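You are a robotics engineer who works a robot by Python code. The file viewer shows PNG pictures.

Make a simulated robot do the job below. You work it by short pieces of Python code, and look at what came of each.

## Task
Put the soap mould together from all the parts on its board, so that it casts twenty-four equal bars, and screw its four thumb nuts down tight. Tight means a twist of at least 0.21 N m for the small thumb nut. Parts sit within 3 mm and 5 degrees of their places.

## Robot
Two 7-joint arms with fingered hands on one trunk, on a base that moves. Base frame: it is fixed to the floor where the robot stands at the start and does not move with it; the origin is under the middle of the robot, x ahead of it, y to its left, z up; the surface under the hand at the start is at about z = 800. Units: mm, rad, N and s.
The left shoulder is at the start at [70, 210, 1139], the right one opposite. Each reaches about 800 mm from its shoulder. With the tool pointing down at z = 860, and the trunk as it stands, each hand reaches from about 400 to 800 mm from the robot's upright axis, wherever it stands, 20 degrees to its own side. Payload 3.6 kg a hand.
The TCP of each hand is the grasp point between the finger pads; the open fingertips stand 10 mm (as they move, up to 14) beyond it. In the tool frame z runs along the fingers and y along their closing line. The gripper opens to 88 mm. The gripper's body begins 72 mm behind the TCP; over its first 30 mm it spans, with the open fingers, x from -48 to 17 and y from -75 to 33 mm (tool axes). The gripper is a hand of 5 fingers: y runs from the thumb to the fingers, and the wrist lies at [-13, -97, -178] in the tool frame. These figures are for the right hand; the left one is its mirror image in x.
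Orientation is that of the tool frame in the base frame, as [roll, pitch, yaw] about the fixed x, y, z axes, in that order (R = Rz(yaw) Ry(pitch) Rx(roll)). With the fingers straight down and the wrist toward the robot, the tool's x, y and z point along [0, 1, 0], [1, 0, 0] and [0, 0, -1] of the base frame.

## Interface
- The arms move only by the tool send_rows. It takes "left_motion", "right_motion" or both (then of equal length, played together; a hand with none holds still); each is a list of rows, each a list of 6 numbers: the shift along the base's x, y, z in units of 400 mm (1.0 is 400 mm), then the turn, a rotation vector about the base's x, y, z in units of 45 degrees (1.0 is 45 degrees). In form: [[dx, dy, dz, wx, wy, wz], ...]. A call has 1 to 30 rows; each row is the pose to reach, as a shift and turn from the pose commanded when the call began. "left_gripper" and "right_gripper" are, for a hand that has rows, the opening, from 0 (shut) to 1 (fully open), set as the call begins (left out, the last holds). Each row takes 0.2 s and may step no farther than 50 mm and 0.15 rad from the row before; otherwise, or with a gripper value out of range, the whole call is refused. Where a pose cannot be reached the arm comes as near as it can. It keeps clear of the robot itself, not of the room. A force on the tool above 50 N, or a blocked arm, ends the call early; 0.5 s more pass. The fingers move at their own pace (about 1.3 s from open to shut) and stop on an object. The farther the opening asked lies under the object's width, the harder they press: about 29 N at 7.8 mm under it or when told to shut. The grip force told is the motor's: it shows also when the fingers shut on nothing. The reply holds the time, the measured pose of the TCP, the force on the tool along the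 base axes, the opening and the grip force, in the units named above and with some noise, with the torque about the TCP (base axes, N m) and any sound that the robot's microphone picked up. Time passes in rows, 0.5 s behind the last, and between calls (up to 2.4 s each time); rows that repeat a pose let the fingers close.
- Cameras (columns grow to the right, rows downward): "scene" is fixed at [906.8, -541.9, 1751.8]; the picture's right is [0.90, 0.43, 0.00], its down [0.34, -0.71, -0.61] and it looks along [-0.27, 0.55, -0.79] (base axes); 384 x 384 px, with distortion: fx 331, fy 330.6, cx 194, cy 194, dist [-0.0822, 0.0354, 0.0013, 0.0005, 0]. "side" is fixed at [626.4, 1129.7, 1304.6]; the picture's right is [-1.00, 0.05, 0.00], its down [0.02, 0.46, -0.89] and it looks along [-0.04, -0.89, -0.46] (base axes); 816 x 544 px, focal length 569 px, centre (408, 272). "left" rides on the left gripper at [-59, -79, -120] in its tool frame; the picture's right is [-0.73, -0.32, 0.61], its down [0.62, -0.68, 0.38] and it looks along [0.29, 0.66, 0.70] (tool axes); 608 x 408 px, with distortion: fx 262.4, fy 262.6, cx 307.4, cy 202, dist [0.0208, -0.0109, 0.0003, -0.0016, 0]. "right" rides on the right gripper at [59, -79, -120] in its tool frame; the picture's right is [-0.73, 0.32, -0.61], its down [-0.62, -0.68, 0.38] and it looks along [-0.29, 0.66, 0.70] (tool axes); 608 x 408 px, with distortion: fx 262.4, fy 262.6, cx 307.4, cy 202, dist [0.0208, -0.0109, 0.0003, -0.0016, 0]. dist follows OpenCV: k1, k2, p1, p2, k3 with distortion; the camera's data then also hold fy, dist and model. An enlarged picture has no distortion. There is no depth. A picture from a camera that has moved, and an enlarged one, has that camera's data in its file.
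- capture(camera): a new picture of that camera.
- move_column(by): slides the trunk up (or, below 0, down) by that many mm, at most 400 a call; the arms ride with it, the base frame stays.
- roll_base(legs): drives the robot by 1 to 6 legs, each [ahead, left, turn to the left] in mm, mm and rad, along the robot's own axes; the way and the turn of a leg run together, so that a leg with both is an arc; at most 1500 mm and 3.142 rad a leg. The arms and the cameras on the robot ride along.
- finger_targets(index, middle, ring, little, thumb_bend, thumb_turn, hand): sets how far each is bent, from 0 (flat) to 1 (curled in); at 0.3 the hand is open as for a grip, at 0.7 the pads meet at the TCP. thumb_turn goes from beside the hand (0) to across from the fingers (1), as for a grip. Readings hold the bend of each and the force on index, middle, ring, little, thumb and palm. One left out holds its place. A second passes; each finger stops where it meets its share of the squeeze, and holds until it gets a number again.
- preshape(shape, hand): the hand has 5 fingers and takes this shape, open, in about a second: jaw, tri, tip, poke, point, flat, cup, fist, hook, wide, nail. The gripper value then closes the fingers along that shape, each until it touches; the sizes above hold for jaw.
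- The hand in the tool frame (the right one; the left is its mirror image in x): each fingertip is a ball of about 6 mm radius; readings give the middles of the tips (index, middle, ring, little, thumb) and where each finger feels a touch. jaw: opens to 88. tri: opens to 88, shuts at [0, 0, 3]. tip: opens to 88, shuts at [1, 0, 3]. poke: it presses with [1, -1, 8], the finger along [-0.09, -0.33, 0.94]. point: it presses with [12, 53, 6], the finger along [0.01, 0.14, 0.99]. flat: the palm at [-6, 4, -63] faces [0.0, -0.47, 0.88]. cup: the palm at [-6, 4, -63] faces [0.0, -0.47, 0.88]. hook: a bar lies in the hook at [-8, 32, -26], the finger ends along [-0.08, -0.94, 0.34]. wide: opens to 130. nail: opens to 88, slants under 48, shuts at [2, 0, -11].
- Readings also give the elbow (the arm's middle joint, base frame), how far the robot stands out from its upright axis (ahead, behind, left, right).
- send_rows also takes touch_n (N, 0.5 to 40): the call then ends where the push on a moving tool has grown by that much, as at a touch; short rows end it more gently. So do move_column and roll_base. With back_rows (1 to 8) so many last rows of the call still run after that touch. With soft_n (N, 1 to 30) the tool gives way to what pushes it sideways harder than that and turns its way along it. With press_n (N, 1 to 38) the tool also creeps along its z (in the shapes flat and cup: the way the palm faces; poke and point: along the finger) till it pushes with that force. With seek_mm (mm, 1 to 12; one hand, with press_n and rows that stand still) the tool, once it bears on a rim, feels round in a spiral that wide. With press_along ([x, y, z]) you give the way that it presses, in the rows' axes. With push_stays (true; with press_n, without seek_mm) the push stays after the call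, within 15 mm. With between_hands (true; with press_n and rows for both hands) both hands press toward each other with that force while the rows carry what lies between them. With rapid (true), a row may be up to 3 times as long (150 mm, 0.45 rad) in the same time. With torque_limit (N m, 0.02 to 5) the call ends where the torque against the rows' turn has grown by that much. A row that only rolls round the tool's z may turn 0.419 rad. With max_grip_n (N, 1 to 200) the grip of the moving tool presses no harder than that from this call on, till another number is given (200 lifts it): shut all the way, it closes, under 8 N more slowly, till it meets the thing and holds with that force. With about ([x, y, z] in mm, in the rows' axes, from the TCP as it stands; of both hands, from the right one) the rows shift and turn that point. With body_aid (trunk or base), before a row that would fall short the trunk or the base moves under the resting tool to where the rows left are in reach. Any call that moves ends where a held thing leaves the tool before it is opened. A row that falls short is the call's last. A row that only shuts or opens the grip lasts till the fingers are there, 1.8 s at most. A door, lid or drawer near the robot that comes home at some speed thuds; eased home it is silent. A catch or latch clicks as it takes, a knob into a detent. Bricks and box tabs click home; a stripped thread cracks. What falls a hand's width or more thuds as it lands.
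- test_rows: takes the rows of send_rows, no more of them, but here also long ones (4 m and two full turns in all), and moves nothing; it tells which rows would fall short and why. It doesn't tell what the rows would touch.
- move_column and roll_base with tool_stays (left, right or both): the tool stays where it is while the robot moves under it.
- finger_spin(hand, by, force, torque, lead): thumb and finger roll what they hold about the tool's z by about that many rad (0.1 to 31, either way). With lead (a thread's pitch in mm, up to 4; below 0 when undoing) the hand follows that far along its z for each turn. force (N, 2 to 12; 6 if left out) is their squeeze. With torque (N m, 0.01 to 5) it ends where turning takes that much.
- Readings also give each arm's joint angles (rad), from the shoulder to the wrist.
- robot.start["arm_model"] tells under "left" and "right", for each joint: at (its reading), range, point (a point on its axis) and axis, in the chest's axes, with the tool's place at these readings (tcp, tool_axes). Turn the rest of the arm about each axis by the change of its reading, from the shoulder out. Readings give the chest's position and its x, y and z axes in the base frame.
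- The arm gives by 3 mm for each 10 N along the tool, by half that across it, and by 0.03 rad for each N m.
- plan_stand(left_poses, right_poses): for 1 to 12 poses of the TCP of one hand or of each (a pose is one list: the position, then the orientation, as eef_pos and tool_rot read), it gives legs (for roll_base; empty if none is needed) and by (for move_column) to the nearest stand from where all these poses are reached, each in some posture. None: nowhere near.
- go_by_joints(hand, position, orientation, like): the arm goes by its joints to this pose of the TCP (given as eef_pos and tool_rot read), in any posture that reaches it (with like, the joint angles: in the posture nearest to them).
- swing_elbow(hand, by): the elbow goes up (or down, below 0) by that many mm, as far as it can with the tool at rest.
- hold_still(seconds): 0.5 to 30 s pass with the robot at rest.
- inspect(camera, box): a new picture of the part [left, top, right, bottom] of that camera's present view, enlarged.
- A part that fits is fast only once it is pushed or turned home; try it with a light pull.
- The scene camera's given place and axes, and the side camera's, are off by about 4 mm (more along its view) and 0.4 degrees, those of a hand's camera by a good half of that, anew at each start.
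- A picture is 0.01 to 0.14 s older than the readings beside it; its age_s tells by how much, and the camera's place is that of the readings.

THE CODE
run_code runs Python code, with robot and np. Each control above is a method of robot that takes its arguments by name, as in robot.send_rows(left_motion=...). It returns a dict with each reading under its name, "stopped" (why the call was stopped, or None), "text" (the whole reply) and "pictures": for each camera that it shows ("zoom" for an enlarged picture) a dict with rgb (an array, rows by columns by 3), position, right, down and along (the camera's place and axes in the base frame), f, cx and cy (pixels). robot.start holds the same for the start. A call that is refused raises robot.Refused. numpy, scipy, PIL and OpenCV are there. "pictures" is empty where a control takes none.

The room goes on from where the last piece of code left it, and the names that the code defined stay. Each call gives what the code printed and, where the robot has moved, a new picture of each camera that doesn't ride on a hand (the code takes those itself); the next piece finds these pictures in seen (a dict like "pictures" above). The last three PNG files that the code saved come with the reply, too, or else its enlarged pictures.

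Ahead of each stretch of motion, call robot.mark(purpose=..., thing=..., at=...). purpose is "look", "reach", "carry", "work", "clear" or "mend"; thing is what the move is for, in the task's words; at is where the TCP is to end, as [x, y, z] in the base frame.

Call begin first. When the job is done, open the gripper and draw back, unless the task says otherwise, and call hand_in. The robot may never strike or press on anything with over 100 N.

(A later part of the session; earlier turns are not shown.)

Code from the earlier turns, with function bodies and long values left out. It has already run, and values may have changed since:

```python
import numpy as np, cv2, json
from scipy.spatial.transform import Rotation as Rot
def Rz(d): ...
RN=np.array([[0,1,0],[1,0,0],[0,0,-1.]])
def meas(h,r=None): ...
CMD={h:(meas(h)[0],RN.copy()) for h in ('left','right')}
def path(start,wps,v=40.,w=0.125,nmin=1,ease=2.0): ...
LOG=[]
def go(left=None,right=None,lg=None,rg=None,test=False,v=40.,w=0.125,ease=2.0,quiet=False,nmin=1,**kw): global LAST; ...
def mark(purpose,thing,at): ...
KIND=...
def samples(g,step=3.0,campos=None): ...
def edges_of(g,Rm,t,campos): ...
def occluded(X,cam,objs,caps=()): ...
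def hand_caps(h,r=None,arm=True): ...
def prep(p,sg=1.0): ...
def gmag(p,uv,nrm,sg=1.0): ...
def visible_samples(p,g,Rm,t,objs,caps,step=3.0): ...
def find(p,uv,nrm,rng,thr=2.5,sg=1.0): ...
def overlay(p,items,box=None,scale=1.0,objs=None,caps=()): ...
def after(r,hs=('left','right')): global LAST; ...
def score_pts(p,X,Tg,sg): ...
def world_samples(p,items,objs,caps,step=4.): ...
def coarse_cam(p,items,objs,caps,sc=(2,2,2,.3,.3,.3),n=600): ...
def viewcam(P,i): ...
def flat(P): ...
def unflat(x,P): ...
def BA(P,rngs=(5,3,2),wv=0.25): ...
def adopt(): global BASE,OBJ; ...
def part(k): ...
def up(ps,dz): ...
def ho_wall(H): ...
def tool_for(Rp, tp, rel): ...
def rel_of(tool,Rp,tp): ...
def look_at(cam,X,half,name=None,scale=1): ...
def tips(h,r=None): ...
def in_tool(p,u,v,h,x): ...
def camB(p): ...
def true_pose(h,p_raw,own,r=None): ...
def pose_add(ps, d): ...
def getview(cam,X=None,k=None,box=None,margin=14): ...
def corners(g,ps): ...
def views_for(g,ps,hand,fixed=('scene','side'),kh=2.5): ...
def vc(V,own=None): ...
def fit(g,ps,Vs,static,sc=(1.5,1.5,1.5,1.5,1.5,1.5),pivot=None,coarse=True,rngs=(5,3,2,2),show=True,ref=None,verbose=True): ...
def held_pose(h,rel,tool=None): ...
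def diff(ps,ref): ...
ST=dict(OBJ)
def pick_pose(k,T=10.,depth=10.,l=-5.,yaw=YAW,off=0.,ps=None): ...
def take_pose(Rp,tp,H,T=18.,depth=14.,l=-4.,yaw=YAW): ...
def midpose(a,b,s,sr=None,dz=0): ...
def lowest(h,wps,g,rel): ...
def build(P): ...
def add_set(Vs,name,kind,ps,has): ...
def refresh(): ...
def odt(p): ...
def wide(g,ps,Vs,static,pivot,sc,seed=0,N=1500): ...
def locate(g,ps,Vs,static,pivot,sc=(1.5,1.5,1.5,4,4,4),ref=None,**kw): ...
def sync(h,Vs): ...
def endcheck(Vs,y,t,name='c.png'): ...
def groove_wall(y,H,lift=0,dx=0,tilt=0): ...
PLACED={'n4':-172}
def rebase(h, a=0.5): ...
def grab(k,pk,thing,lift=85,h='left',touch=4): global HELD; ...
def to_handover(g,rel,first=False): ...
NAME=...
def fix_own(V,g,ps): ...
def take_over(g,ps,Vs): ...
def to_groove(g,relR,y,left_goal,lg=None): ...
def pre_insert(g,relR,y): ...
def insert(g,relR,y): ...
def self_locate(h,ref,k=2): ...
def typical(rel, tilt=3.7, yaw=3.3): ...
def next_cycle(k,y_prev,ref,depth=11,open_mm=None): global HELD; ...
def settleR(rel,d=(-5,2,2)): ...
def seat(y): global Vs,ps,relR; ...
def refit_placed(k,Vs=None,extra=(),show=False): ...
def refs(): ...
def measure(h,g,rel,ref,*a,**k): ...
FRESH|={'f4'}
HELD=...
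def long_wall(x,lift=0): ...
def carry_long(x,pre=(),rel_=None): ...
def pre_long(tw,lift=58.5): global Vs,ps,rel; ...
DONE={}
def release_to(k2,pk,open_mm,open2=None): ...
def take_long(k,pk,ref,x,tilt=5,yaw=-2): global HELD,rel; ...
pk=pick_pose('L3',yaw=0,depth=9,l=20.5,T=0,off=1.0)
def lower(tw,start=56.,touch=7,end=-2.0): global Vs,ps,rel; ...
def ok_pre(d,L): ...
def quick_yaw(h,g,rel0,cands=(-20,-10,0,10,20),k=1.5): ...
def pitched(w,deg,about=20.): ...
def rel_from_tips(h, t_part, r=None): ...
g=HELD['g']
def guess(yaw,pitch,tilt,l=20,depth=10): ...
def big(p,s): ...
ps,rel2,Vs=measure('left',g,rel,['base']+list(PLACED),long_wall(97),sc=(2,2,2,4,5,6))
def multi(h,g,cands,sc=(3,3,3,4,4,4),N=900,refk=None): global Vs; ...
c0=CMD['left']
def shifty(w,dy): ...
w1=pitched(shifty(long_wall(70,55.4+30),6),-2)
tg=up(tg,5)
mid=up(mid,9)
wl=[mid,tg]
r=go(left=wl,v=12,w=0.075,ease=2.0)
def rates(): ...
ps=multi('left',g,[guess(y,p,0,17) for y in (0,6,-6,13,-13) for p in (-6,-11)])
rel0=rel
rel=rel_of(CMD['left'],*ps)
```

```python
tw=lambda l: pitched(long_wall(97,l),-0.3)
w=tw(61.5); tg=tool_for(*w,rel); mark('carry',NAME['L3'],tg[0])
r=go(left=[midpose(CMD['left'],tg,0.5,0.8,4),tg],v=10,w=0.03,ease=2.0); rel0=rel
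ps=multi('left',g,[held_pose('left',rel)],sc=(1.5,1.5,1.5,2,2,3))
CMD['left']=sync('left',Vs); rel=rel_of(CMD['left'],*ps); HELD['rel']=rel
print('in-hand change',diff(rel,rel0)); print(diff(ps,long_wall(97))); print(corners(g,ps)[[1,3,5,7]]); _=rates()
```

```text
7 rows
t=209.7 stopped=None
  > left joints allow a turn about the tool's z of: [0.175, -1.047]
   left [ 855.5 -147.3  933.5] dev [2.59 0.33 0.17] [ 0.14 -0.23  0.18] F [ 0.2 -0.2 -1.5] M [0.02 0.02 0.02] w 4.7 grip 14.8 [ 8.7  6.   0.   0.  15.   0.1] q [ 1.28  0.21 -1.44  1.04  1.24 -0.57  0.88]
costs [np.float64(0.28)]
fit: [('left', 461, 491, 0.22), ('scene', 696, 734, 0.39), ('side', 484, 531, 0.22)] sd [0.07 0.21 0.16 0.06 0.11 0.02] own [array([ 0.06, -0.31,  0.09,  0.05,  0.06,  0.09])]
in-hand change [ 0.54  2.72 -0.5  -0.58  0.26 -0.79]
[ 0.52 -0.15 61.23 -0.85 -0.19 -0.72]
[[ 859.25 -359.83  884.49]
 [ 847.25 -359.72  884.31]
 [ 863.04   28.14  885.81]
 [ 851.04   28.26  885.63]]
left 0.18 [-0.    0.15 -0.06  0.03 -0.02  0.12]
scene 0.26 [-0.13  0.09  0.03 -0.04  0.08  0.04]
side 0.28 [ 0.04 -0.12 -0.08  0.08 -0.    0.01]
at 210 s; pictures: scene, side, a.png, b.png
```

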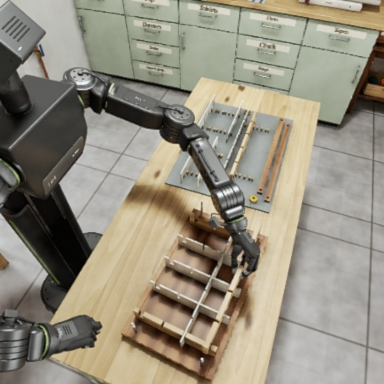

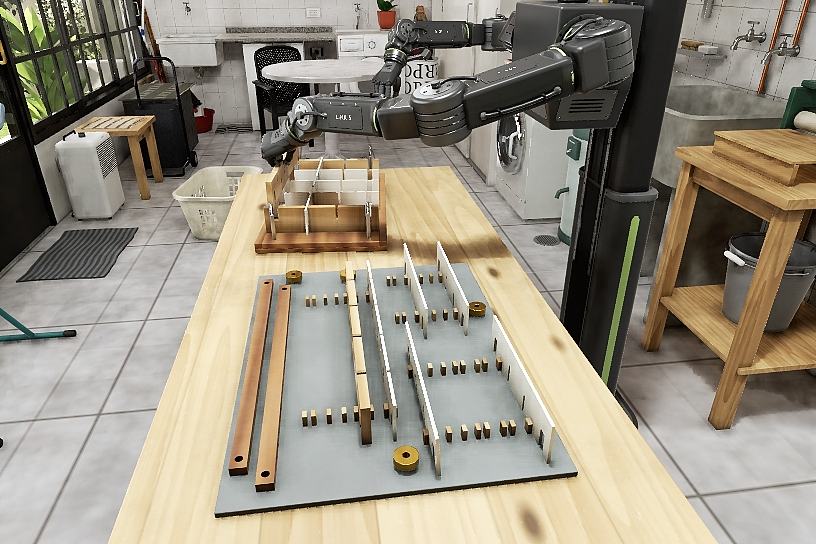

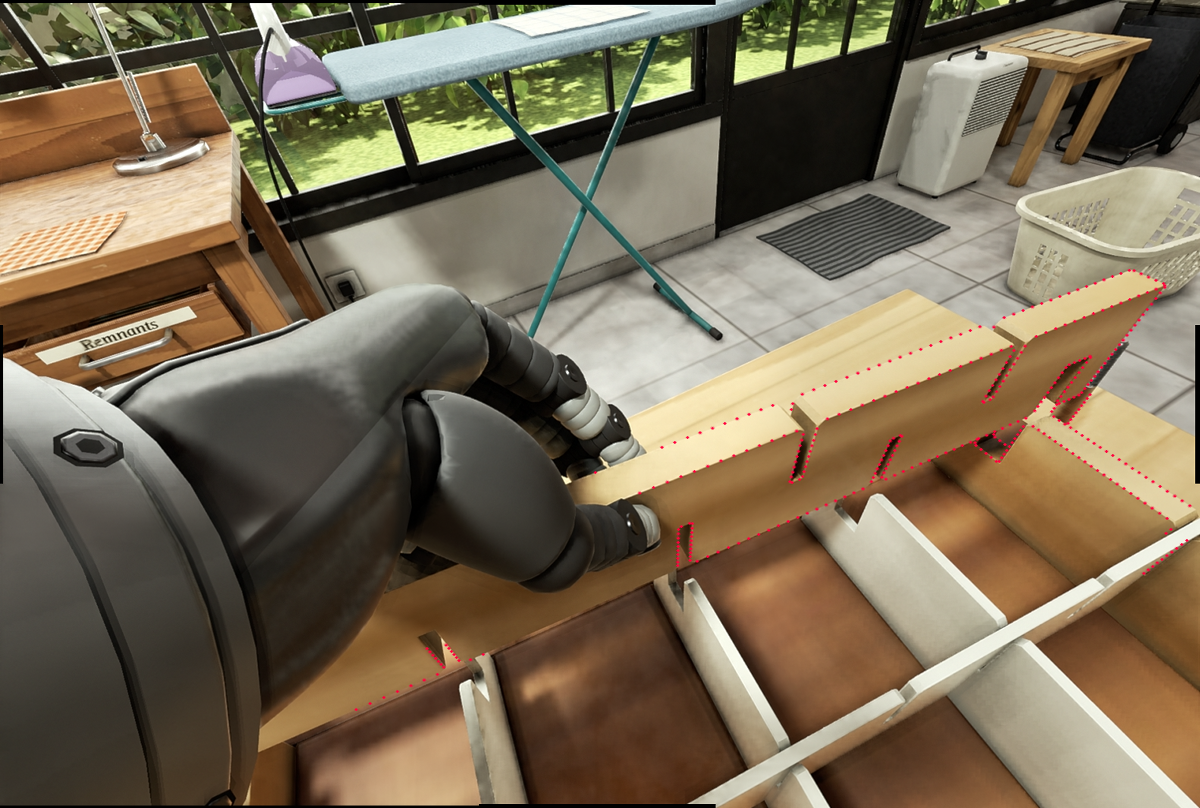

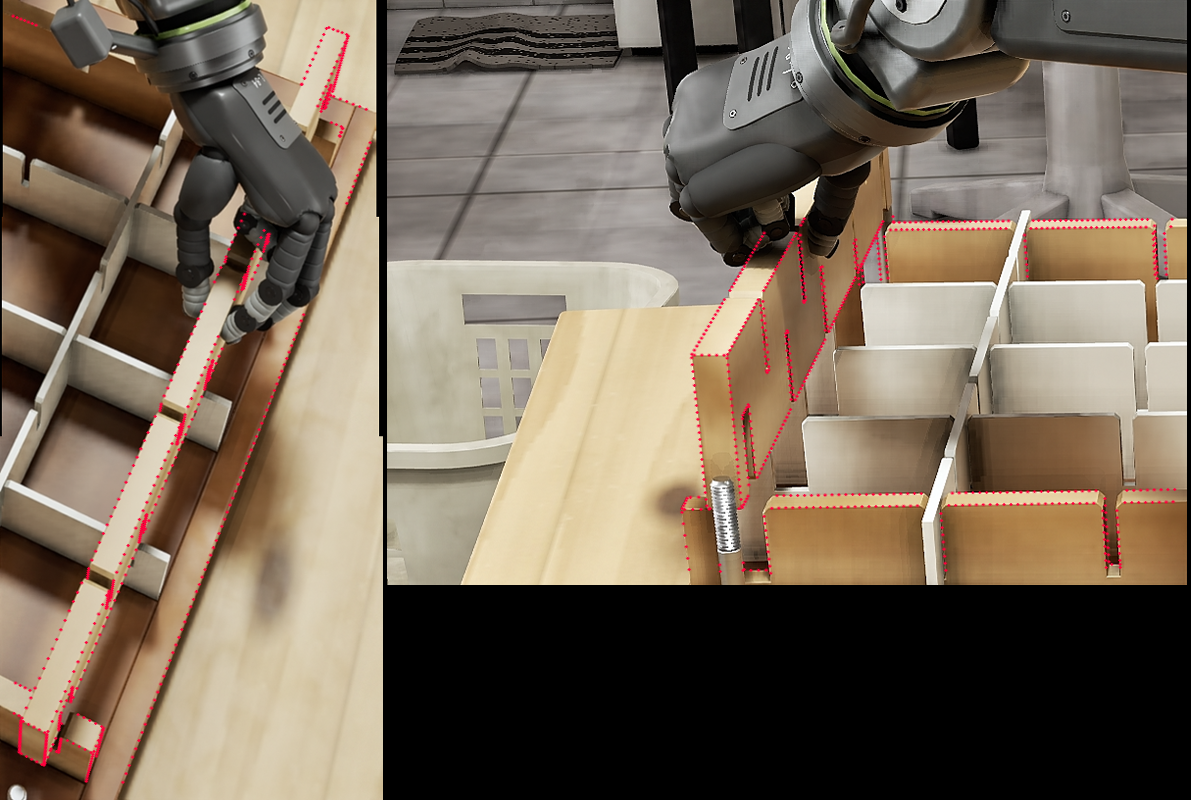

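```python
tw=lambda l: (long_wall(97,l)[0]@Rz(-0.15),long_wall(97,l)[1])
d=lower(tw,start=56.5,touch=6,end=-1.5); print(d)
```

```text
16 rows
t=213.6 stopped=None
  > left joints allow a turn about the tool's z of: [0.0, -1.047]
   left [ 853.1 -145.8  871.1] dev [-2.25  2.36  0.19] [ 0.03 -0.04  0.09] F [ 0.3 -0.9  1.6] M [ 0.04  0.   -0.05] w 4.8 grip 15.5 [ 8.9  5.8  0.   0.  15.1  0. ] q [ 1.17  0.15 -1.42  0.89  1.28 -0.49  0.74]
wide cost 0.33 fit: [('left', 317, 335, 0.18), ('scene', 535, 594, 0.28), ('side', 199, 217, 0.29)] sd [0.08 0.19 0.19 0.07 0.15 0.03] own [array([ 0.95,  0.65, -0.27, -0.05,  0.05, -0.01])]
moved in hand [-1.43 -3.26  1.97  0.   -0.   -0.02] to target [ 0.22  0.07  0.22  0.03 -0.02  0.04]
[ 0.22  0.07  0.22  0.03 -0.02  0.04]
at 214 s; pictures: scene, side, a.png, b.png
```

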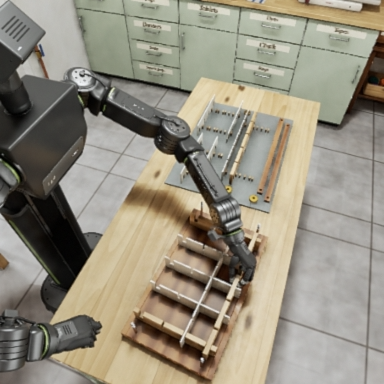

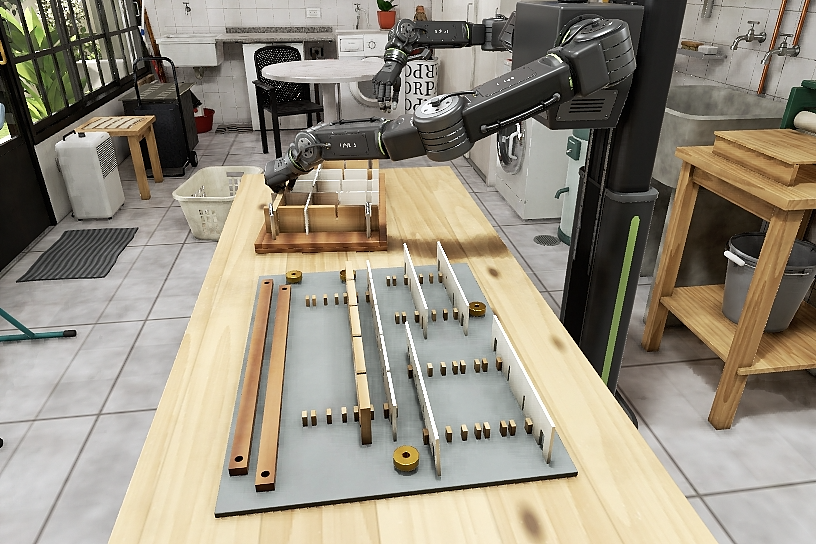

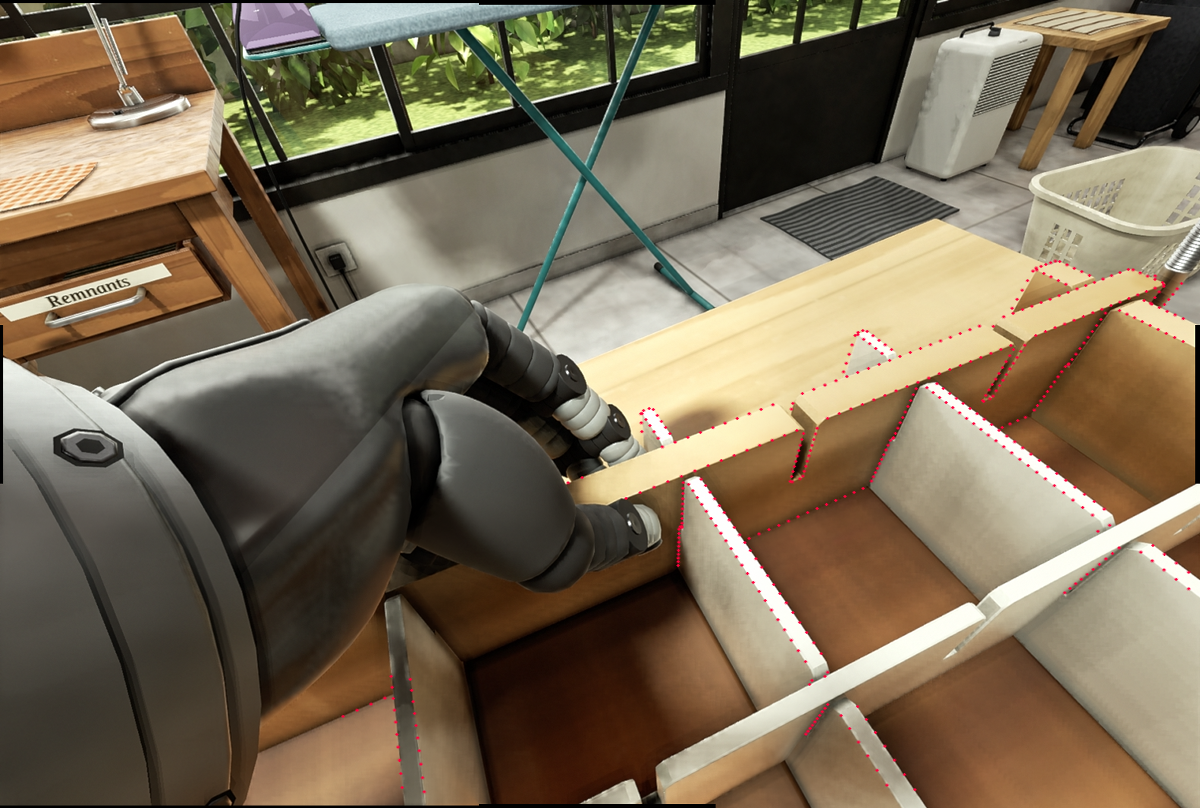

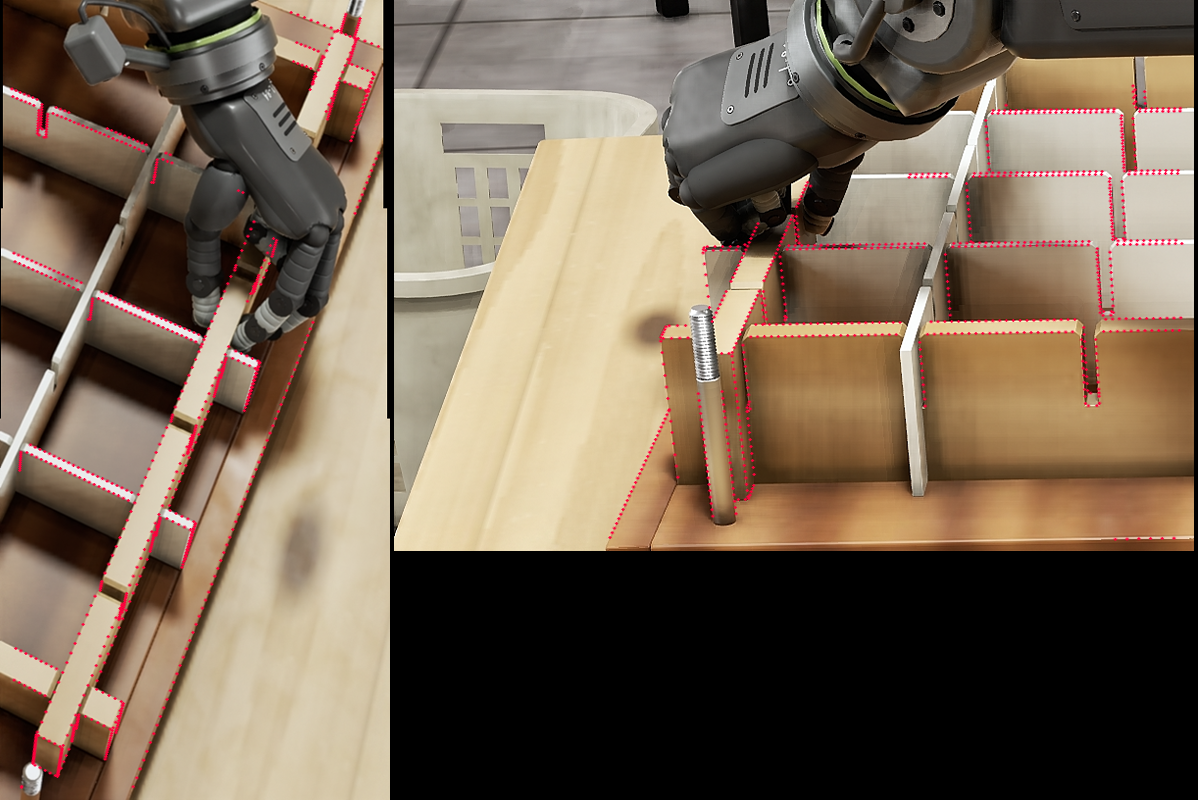

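```python
print(pk[0],np.degrees(Rot.from_matrix(pk[1]@RN.T).as_rotvec()))
for k in ST: print(k,KIND.get(k),ST[k][2],np.degrees(Rot.from_matrix(ST[k][1]).as_euler('xyz')))
print(PLACED,DONE,FRESH)
for T in (5,10): 
    q=pick_pose('L2',T=T,depth=9,l=20,yaw=0); print(q[0],np.degrees(Rot.from_matrix(q[1]@RN.T).as_rotvec()))
```

```text
[704.29 450.25 853.55] [0.   0.   5.69]
f1 div [513.42 274.88 862.55] [ 0.    0.   95.66]
f3 div [577.19 281.21 862.55] [ 0.    0.   95.66]
n1 div [454.84 540.44 862.55] [ 0.    0.   95.67]
n5 div [581.64 553.27 864.1 ] [ 0.05 -0.16 95.63]
L1 lthin [637.49 422.95 862.55] [ 0.    0.   95.68]
L2 lthick [671.35 426.32 862.55] [ 0.    0.   95.68]
b1 bar [782.78 460.09 818.54] [ 0.    0.   95.52]
b2 bar [817.37 436.33 818.54] [ 0.    0.   95.67]
base None [ 756.8  -166.76  823.02] [0.   0.   0.16]
n4 end [ 757.71 -338.87  811.88] [179.94   0.01   0.03]
n3 cross [ 757.59 -250.91  812.03] [179.96   0.03   0.14]
n2 cross [ 757.34 -166.96  811.99] [180.     0.06   0.2 ]
f4 cross [757.06 -83.22 811.99] [179.6   -0.02   0.21]
f2 end [756.43   4.67 812.04] [179.44   0.03   0.13]
L4 lthin [ 787.96 -167.22  879.4 ] [-0.13 -0.03 90.22]
{'n4': -172, 'n3': -84, 'n2': 0, 'f4': 84, 'f2': 172} {'L4': 1} {'f4', 'n2', 'n3'}
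[669.37 446.22 853.55] [5.   0.25 5.68]
[669.37 446.22 853.55] [9.99 0.5  5.67]
at 214 s; pictures: none, as the robot has not moved
```

```python
pk=pick_pose('L2',T=0,depth=10,l=17,yaw=0,off=1.0); print(pk[0])
ok=release_to('L2',pk,22); print(ok)
V=self_locate('left',['L2','L1','f3','f1','b1','b2'])
```

```text
[670.67 443.33 852.55]
22 rows; every row is in reach
left fingertips at the last pose, as now bent (base frame): [[688.0, 439.0, 881.0], [686.0, 453.0, 882.0], [662.0, 464.0, 932.0], [660.0, 473.0, 936.0], [652.0, 442.0, 882.0]]
22 rows
t=220.8 stopped=None
  > left joints allow a turn about the tool's z of: [0.873, -2.094]
   left [668.7 445.  885.2] dev [-1.97  1.67  0.65] [0.09 0.22 0.06] F [-0.3  0.1 -0.1] M [0.04 0.   0.  ] w 20.1 grip 0.1 [0.1 0.1 0.1 0.  0.  0.1] q [ 1.2   1.32 -1.49  1.28  1.61 -0.63 -0.07]
True
own left [-0.76 -0.6   0.12  0.07  0.04  0.07] cmd shift [-1.13  1.81  1.25]
at 221 s; pictures: scene, side, c.png
```

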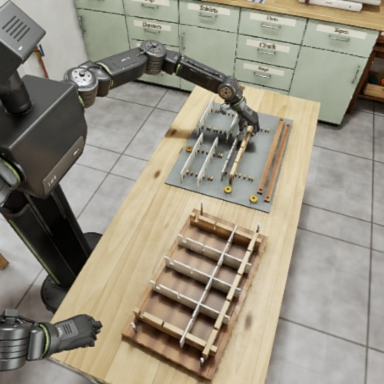

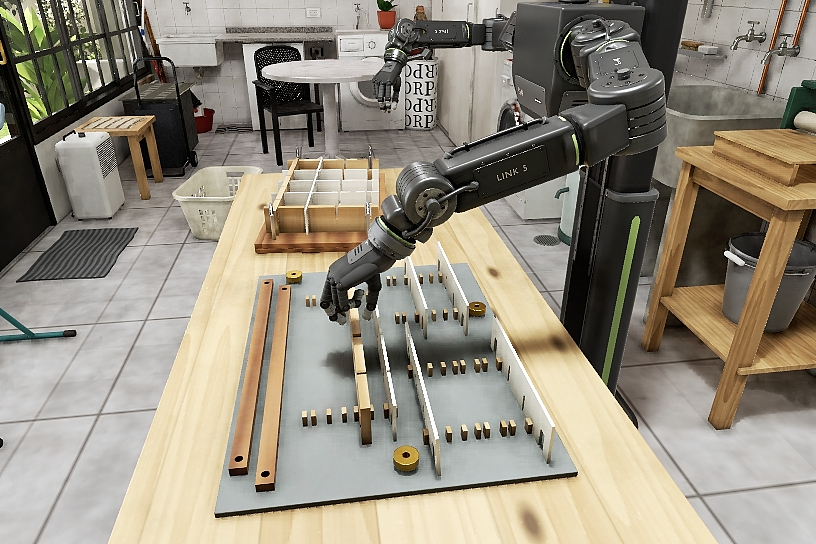

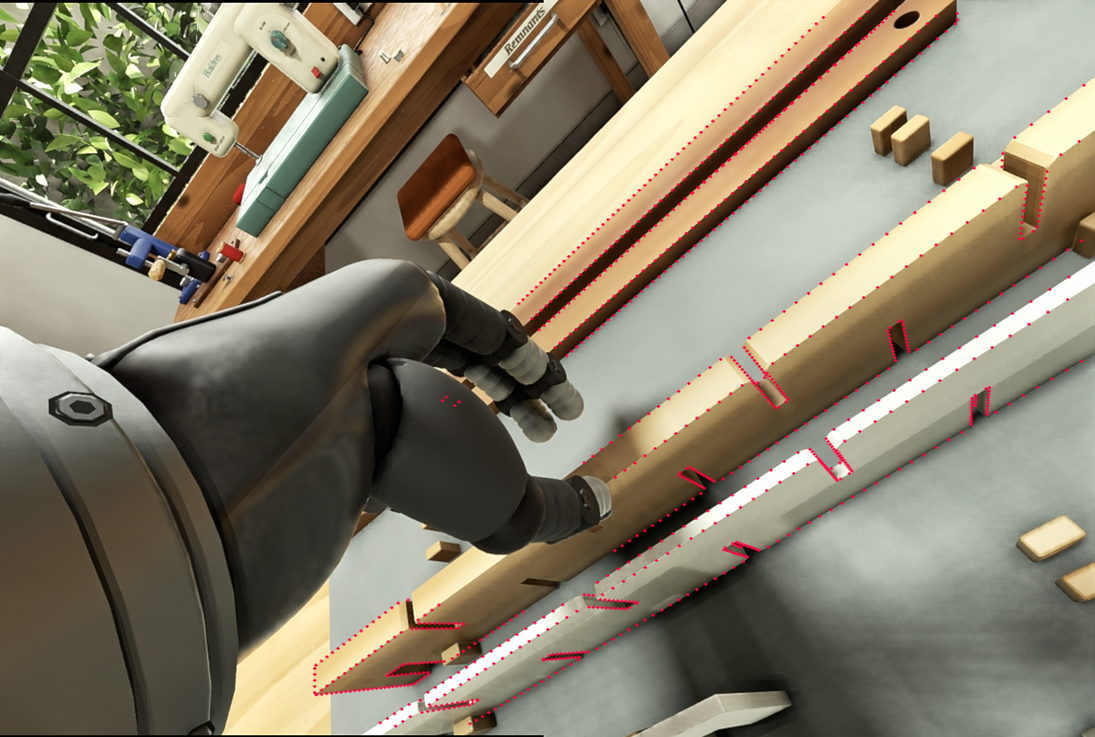

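```python
pk=pick_pose('L2',T=0,depth=10,l=19,yaw=0,off=0.5)
mark('reach',NAME['L2'],pk[0]); r=go(left=[pk+(10,)],touch_n=4,ease=1.0)
assert not r['stopped']
r=go(left=[CMD['left']],lg=0,max_grip_n=15); print(np.array(r['left_fingertips'])[[0,1,4]])
assert r['left_finger forces'][4]>10
gk,Rp,tp=ST.pop('L2'); rel=typical(rel_of(CMD['left'],Rp,tp),5,0); HELD=dict(k='L2',g=gk,rel=rel); g=gk
hv=tool_for(*long_wall(-97,55.4+32),rel); c1=up(pk,110)
wl=[up(pk,20)+(10,),c1+(30,),midpose(c1,up(hv,50),0.2,0.3,35),up(hv,50),hv+(18,)]; print('lowest',lowest('left',wl,g,rel))
r=go(left=wl,test=True,v=36)
assert 'every row' in r['text']
mark('carry',NAME['L2'],hv[0]); r=go(left=wl,v=36); print(np.array(r['left_fingertips'])[[0,1,4]])
tcp=meas('left')[0]; rel0=rel
ps=multi('left',g,[guess(y,p,0,19) for p in (-3,-9,-15) for y in (0,6,-6)])
CMD['left']=sync('left',Vs); rel=rel_of(CMD['left'],*ps); HELD['rel']=rel
print('in-hand change',diff(rel,rel0)); print(diff(ps,long_wall(-97))); print(corners(g,ps)[[1,3,5,7]]); print('tips in part',((tips('left')-ps[1])@ps[0])[[0,1,4]]); _=rates()
```

```text
5 rows
t=222.7 stopped=None
  > left joints allow a turn about the tool's z of: [0.0, 0.0]
   left [669.9 443.6 851.3] dev [-0.07 -1.67 -1.25] [0.09 0.22 0.06] F [-0.5  0.1 -0.3] M [0.03 0.01 0.01] w 20.1 grip 0.1 [0.1 0.1 0.  0.  0.1 0. ] q [ 1.19  1.28 -1.59  1.23  1.67 -0.53 -0.1 ]
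2 rows
t=224.4 stopped=None
  > left joints allow a turn about the tool's z of: [0.0, 0.0]
   left [670.6 443.8 849.1] dev [ 0.63 -1.47 -3.45] [0.09 0.22 0.06] F [ 0.2  0.2 -0.1] M [-0.01  0.03 -0.04] w 5.2 grip 14.9 [ 7.6  6.9  0.   0.1 14.7  0. ] q [ 1.19  1.28 -1.59  1.23  1.67 -0.53 -0.1 ]
[[ -7.    9.    3.5]
 [  7.5   9.1   2.7]
 [ -0.2 -11.2   2.6]]
lowest [809. 817. 832. 857. 887. 913. 930. 944. 955. 960. 961. 961. 961. 961.
 961. 961. 961. 961. 961. 961. 958. 947. 929. 916. 911.]
27 rows; every row is in reach
left fingertips at the last pose, as now bent (base frame): [[669.0, -156.0, 952.0], [669.0, -142.0, 953.0], [649.0, -128.0, 1006.0], [649.0, -119.0, 1011.0], [649.0, -149.0, 951.0]]
27 rows
t=230.7 stopped=None
  > left joints allow a turn about the tool's z of: [1.222, -1.222]
   left [ 660.2 -148.8  955.9] dev [ 0.58 -0.77 -0.63] [-0.4  -0.02  0.14] F [-0.4  0.4 -2.2] M [ 0.03 -0.02  0.01] w 5.6 grip 15.0 [ 7.1  7.8  0.   0.  14.9  0. ] q [ 1.88  0.13 -2.06  1.94  0.93 -1.22  1.97]
[[-7.   9.   3.5]
 [ 7.5  9.1  2.7]
 [ 0.  -9.9  2. ]]
costs [np.float64(0.26)]
fit: [('left', 455, 474, 0.3), ('scene', 734, 757, 0.29), ('side', 669, 733, 0.47)] sd [0.05 0.11 0.18 0.06 0.09 0.02] own [array([ 0.47, -0.83, -1.18, -0.09,  0.11, -0.06])]
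in-hand change [-0.49 -0.2  -1.06 -2.37 -6.14  0.26]
[-2.47 -0.16 86.44 -2.27 -5.66  0.45]
[[ 670.91 -357.02  891.71]
 [ 658.92 -357.12  891.23]
 [ 666.05   29.07  929.9 ]
 [ 654.06   28.97  929.42]]
tips in part [[ 12.33  -8.79 -14.05]
 [ 26.83  -8.9  -14.78]
 [ 19.41  10.14 -14.2 ]]
left 0.13 [ 0.54  0.32  0.09 -0.12  0.12 -0.04]
scene 0.22 [-0.08  0.03  0.18 -0.   -0.02  0.05]
side 0.29 [-0.69  0.04 -1.67 -0.13 -3.46  0.02]
at 231 s; pictures: scene, side, a.png, b.png
```

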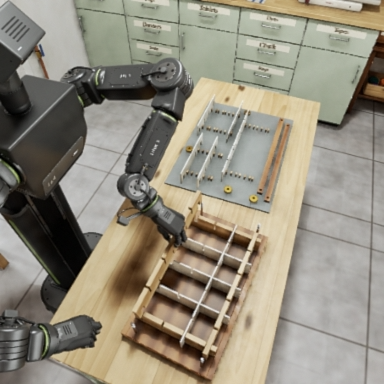

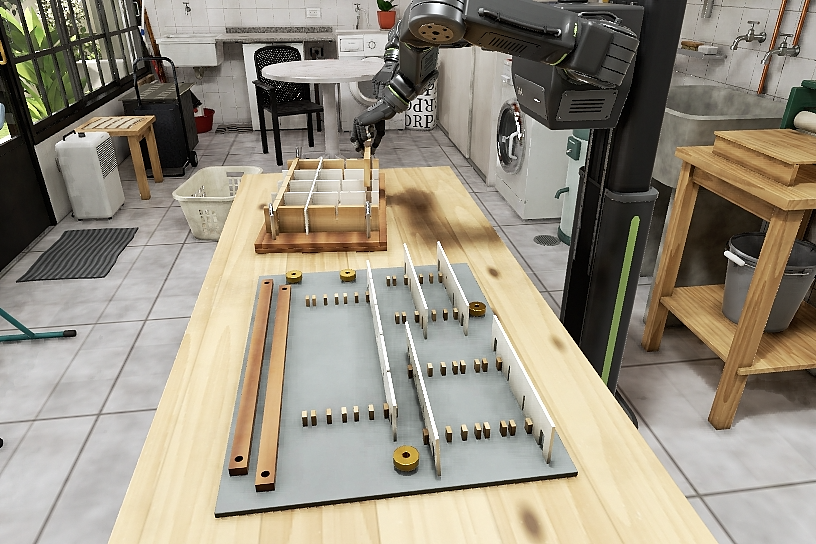

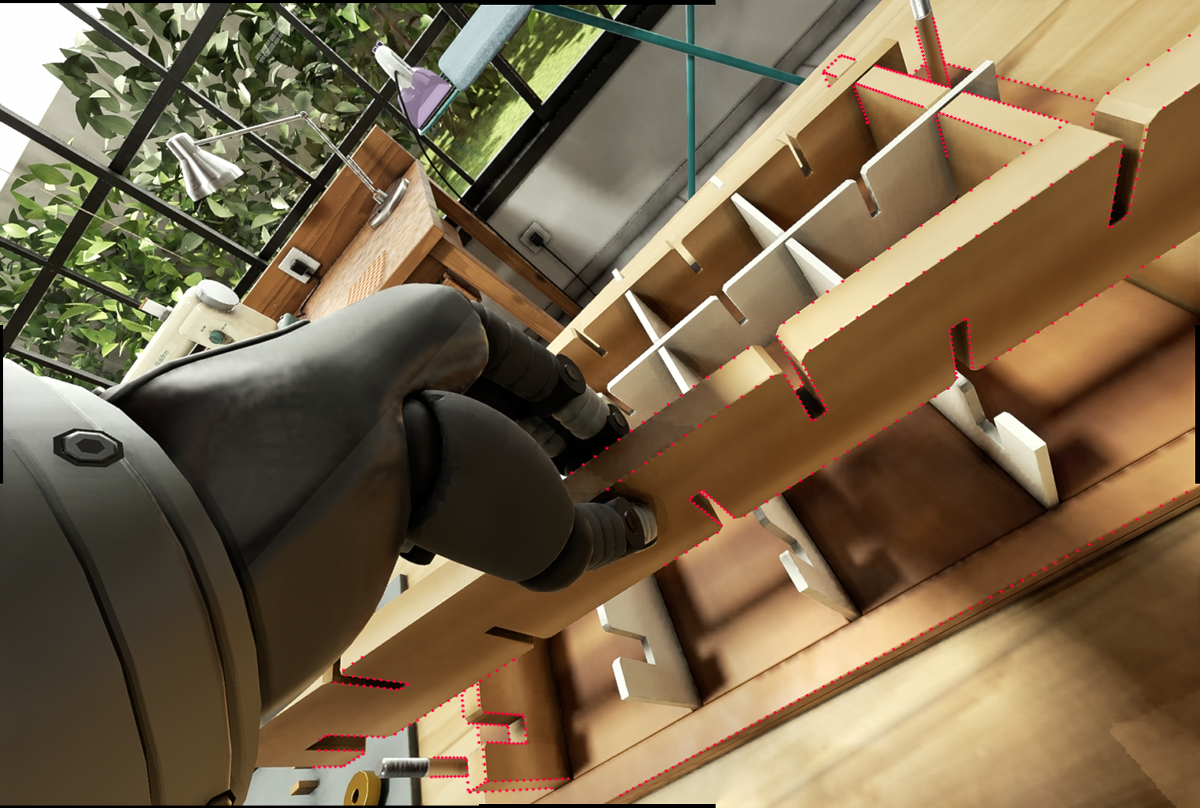

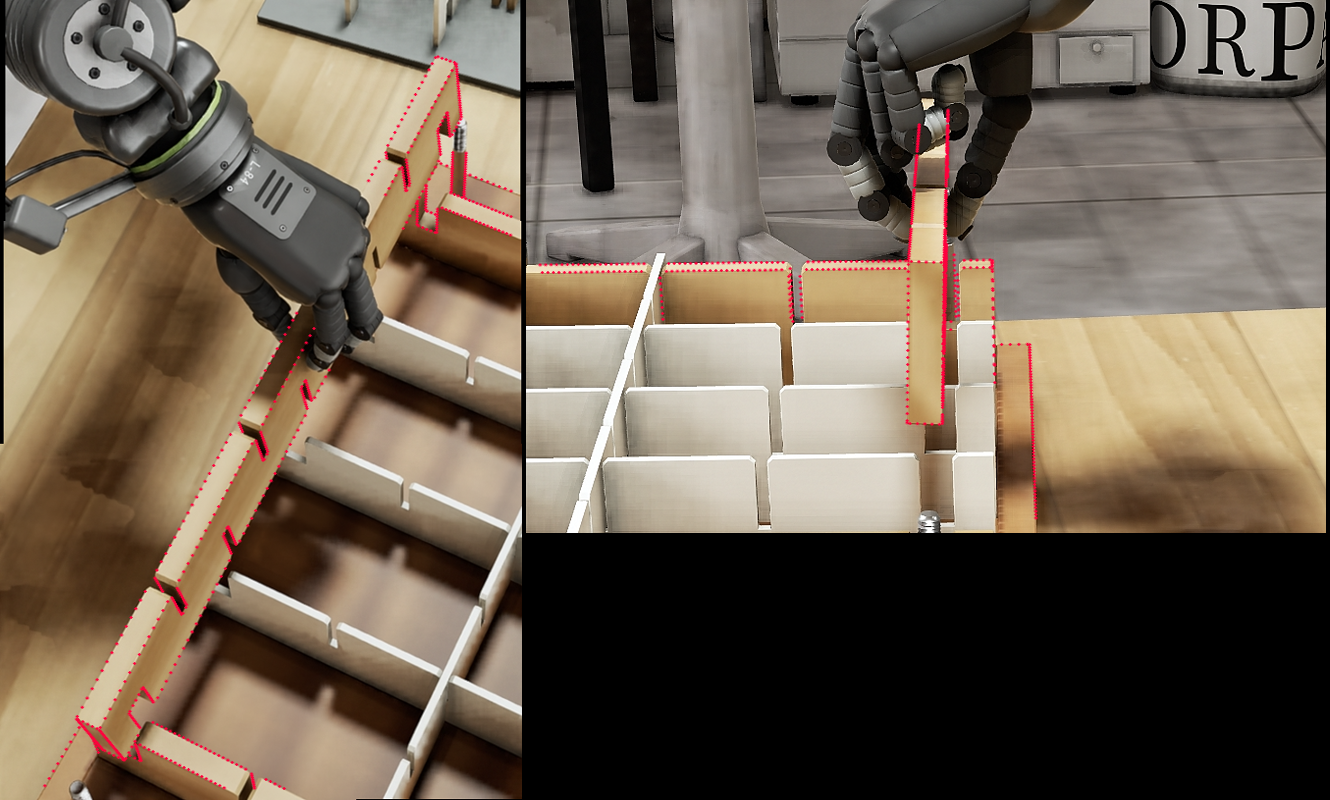

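```python
def pre2(x,lift=60.5,pit=0.2):
    global ps,rel
    w=pitched(long_wall(x,lift),pit); tg=tool_for(*w,rel); mark('carry',NAME[HELD['k']],tg[0])
    r=go(left=[midpose(CMD['left'],tg,0.45,0.85),tg],v=9,w=0.035,ease=2.0,quiet=True); rel0=rel; print(r['stopped'],r['left_force'])
    ps=multi('left',g,[held_pose('left',rel)],sc=(1.5,1.5,1.5,2,2,2))
    CMD['left']=sync('left',Vs); rel=rel_of(CMD['left'],*ps); HELD['rel']=rel
    d=diff(ps,long_wall(x)); print('in-hand change',diff(rel,rel0),'to target',d); return d
d=pre2(-97)
if np.abs(d[:2]).max()<2.5 and abs(d[5])<1.0 and abs(d[4])<0.9 and abs(d[3])<2:
    d=lower(lambda l: long_wall(-97,l),start=56.5,touch=6,end=-1.5); print(d)
```

```text
None [0.0, -0.3, -1.9]
costs [np.float64(0.29)]
fit: [('left', 439, 458, 0.28), ('scene', 727, 745, 0.3), ('side', 601, 649, 0.49)] sd [0.06 0.12 0.19 0.07 0.1  0.02] own [array([ 0.66, -0.46, -0.05, -0.05,  0.09,  0.07])]
in-hand change [ 1.2   0.85  0.79 -0.99 -1.35  0.89] to target [ 1.01 -0.11 61.   -1.04 -1.49  0.71]
at 233 s; pictures: scene, side, a.png, b.png
```

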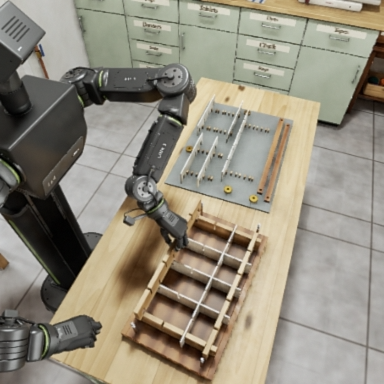

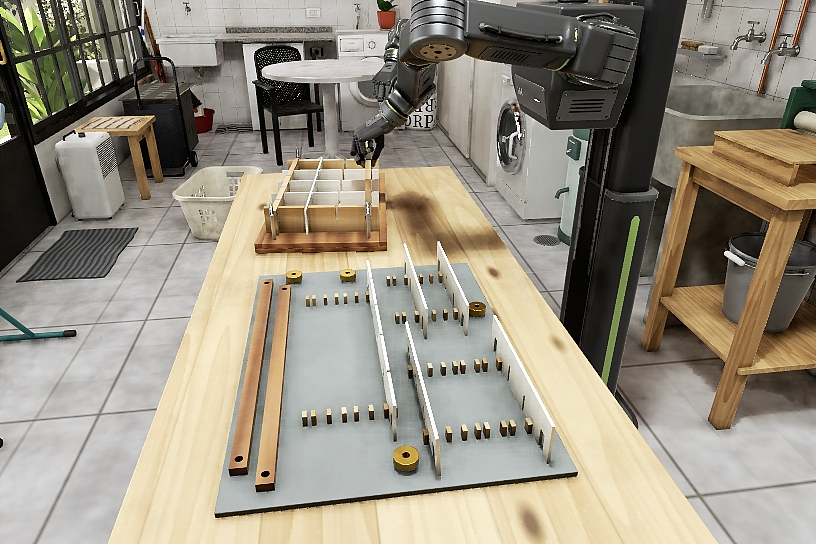

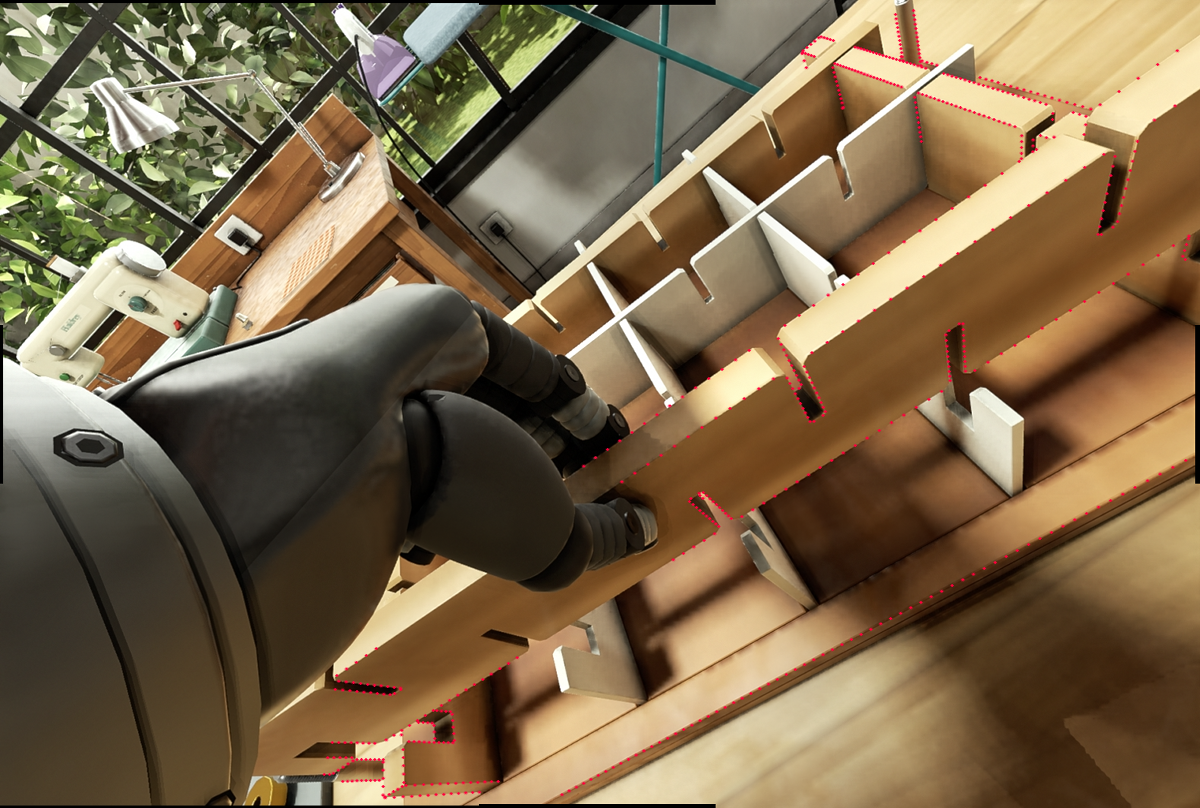

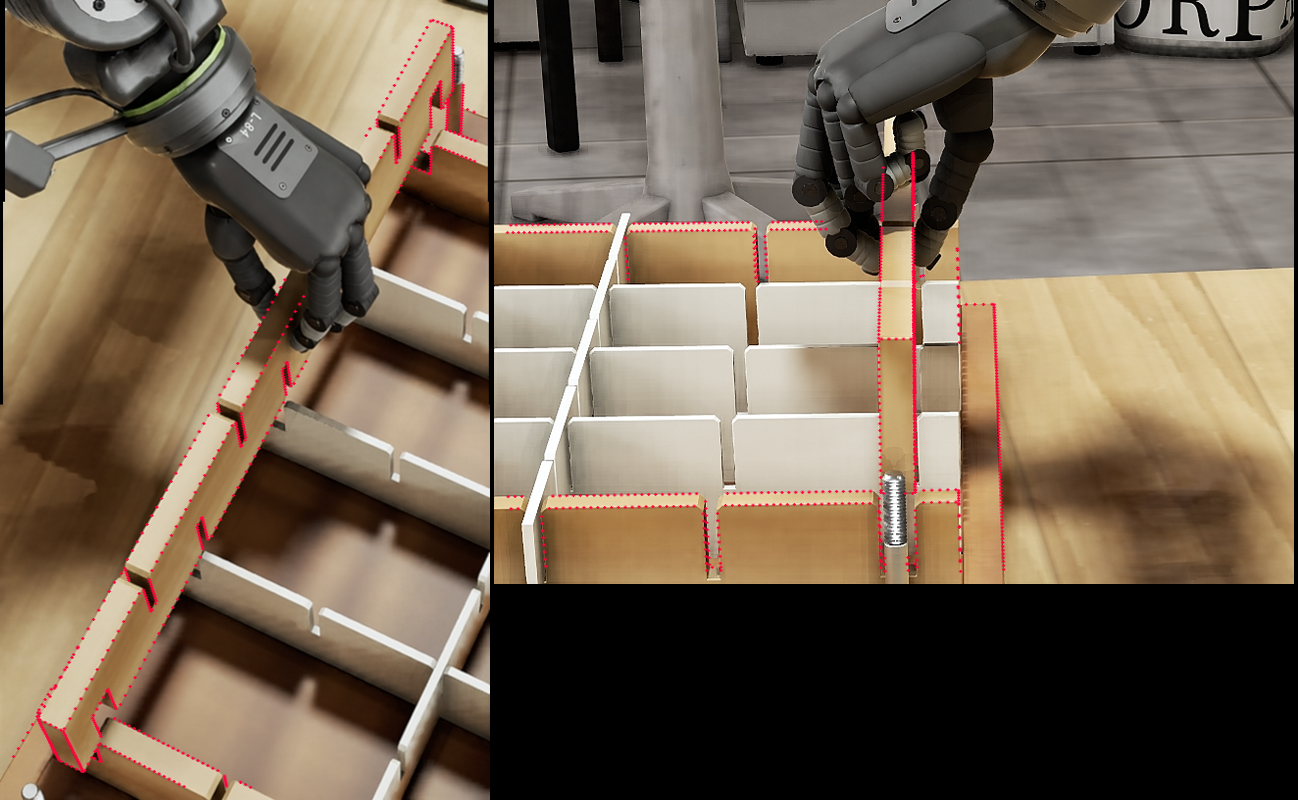

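```python
def tw(l):
    w=pitched(long_wall(-97,l),0.5); return w[0]@Rz(-0.15),w[1]
T_=lambda l: tool_for(*tw(l),rel); mark('carry',NAME['L2'],T_(0)[0])
r=go(left=[T_(57.5)+(1.6,),T_(-1.5)+(4.5,)],ease=0,touch_n=6,w=0.018); keep=CMD['left']
ps,rel,Vs=measure('left',g,rel,['base']+list(PLACED),long_wall(-97),sc=(1,1,1,1.5,1.,1.))
if not r['stopped']: CMD['left']=keep
```

```text
16 rows
t=236.2 stopped=None
  > left joints allow a turn about the tool's z of: [2.967, -1.92]
   left [ 660.9 -148.8  868.4] dev [0.86 1.4  2.87] [-0.13 -0.1   0.06] F [ 0.3 -0.5  1.9] M [0.04 0.01 0.03] w 5.5 grip 14.9 [ 7.3  7.8  0.1  0.  15.2  0.1] q [ 1.58  0.22 -2.04  1.87  0.66 -1.12  1.97]
wide cost 0.28 fit: [('left', 366, 385, 0.23), ('scene', 566, 605, 0.27), ('side', 283, 327, 0.35)] sd [0.06 0.1  0.19 0.09 0.13 0.02] own [array([ 0.81, -0.23,  0.27,  0.02,  0.11,  0.1 ])]
moved in hand [-0.81  1.14 -1.04  0.04 -0.65  0.07] to target [-0.35  0.28 -0.05  0.01 -0.01 -0.15]
at 236 s; pictures: scene, side, a.png, b.png
```

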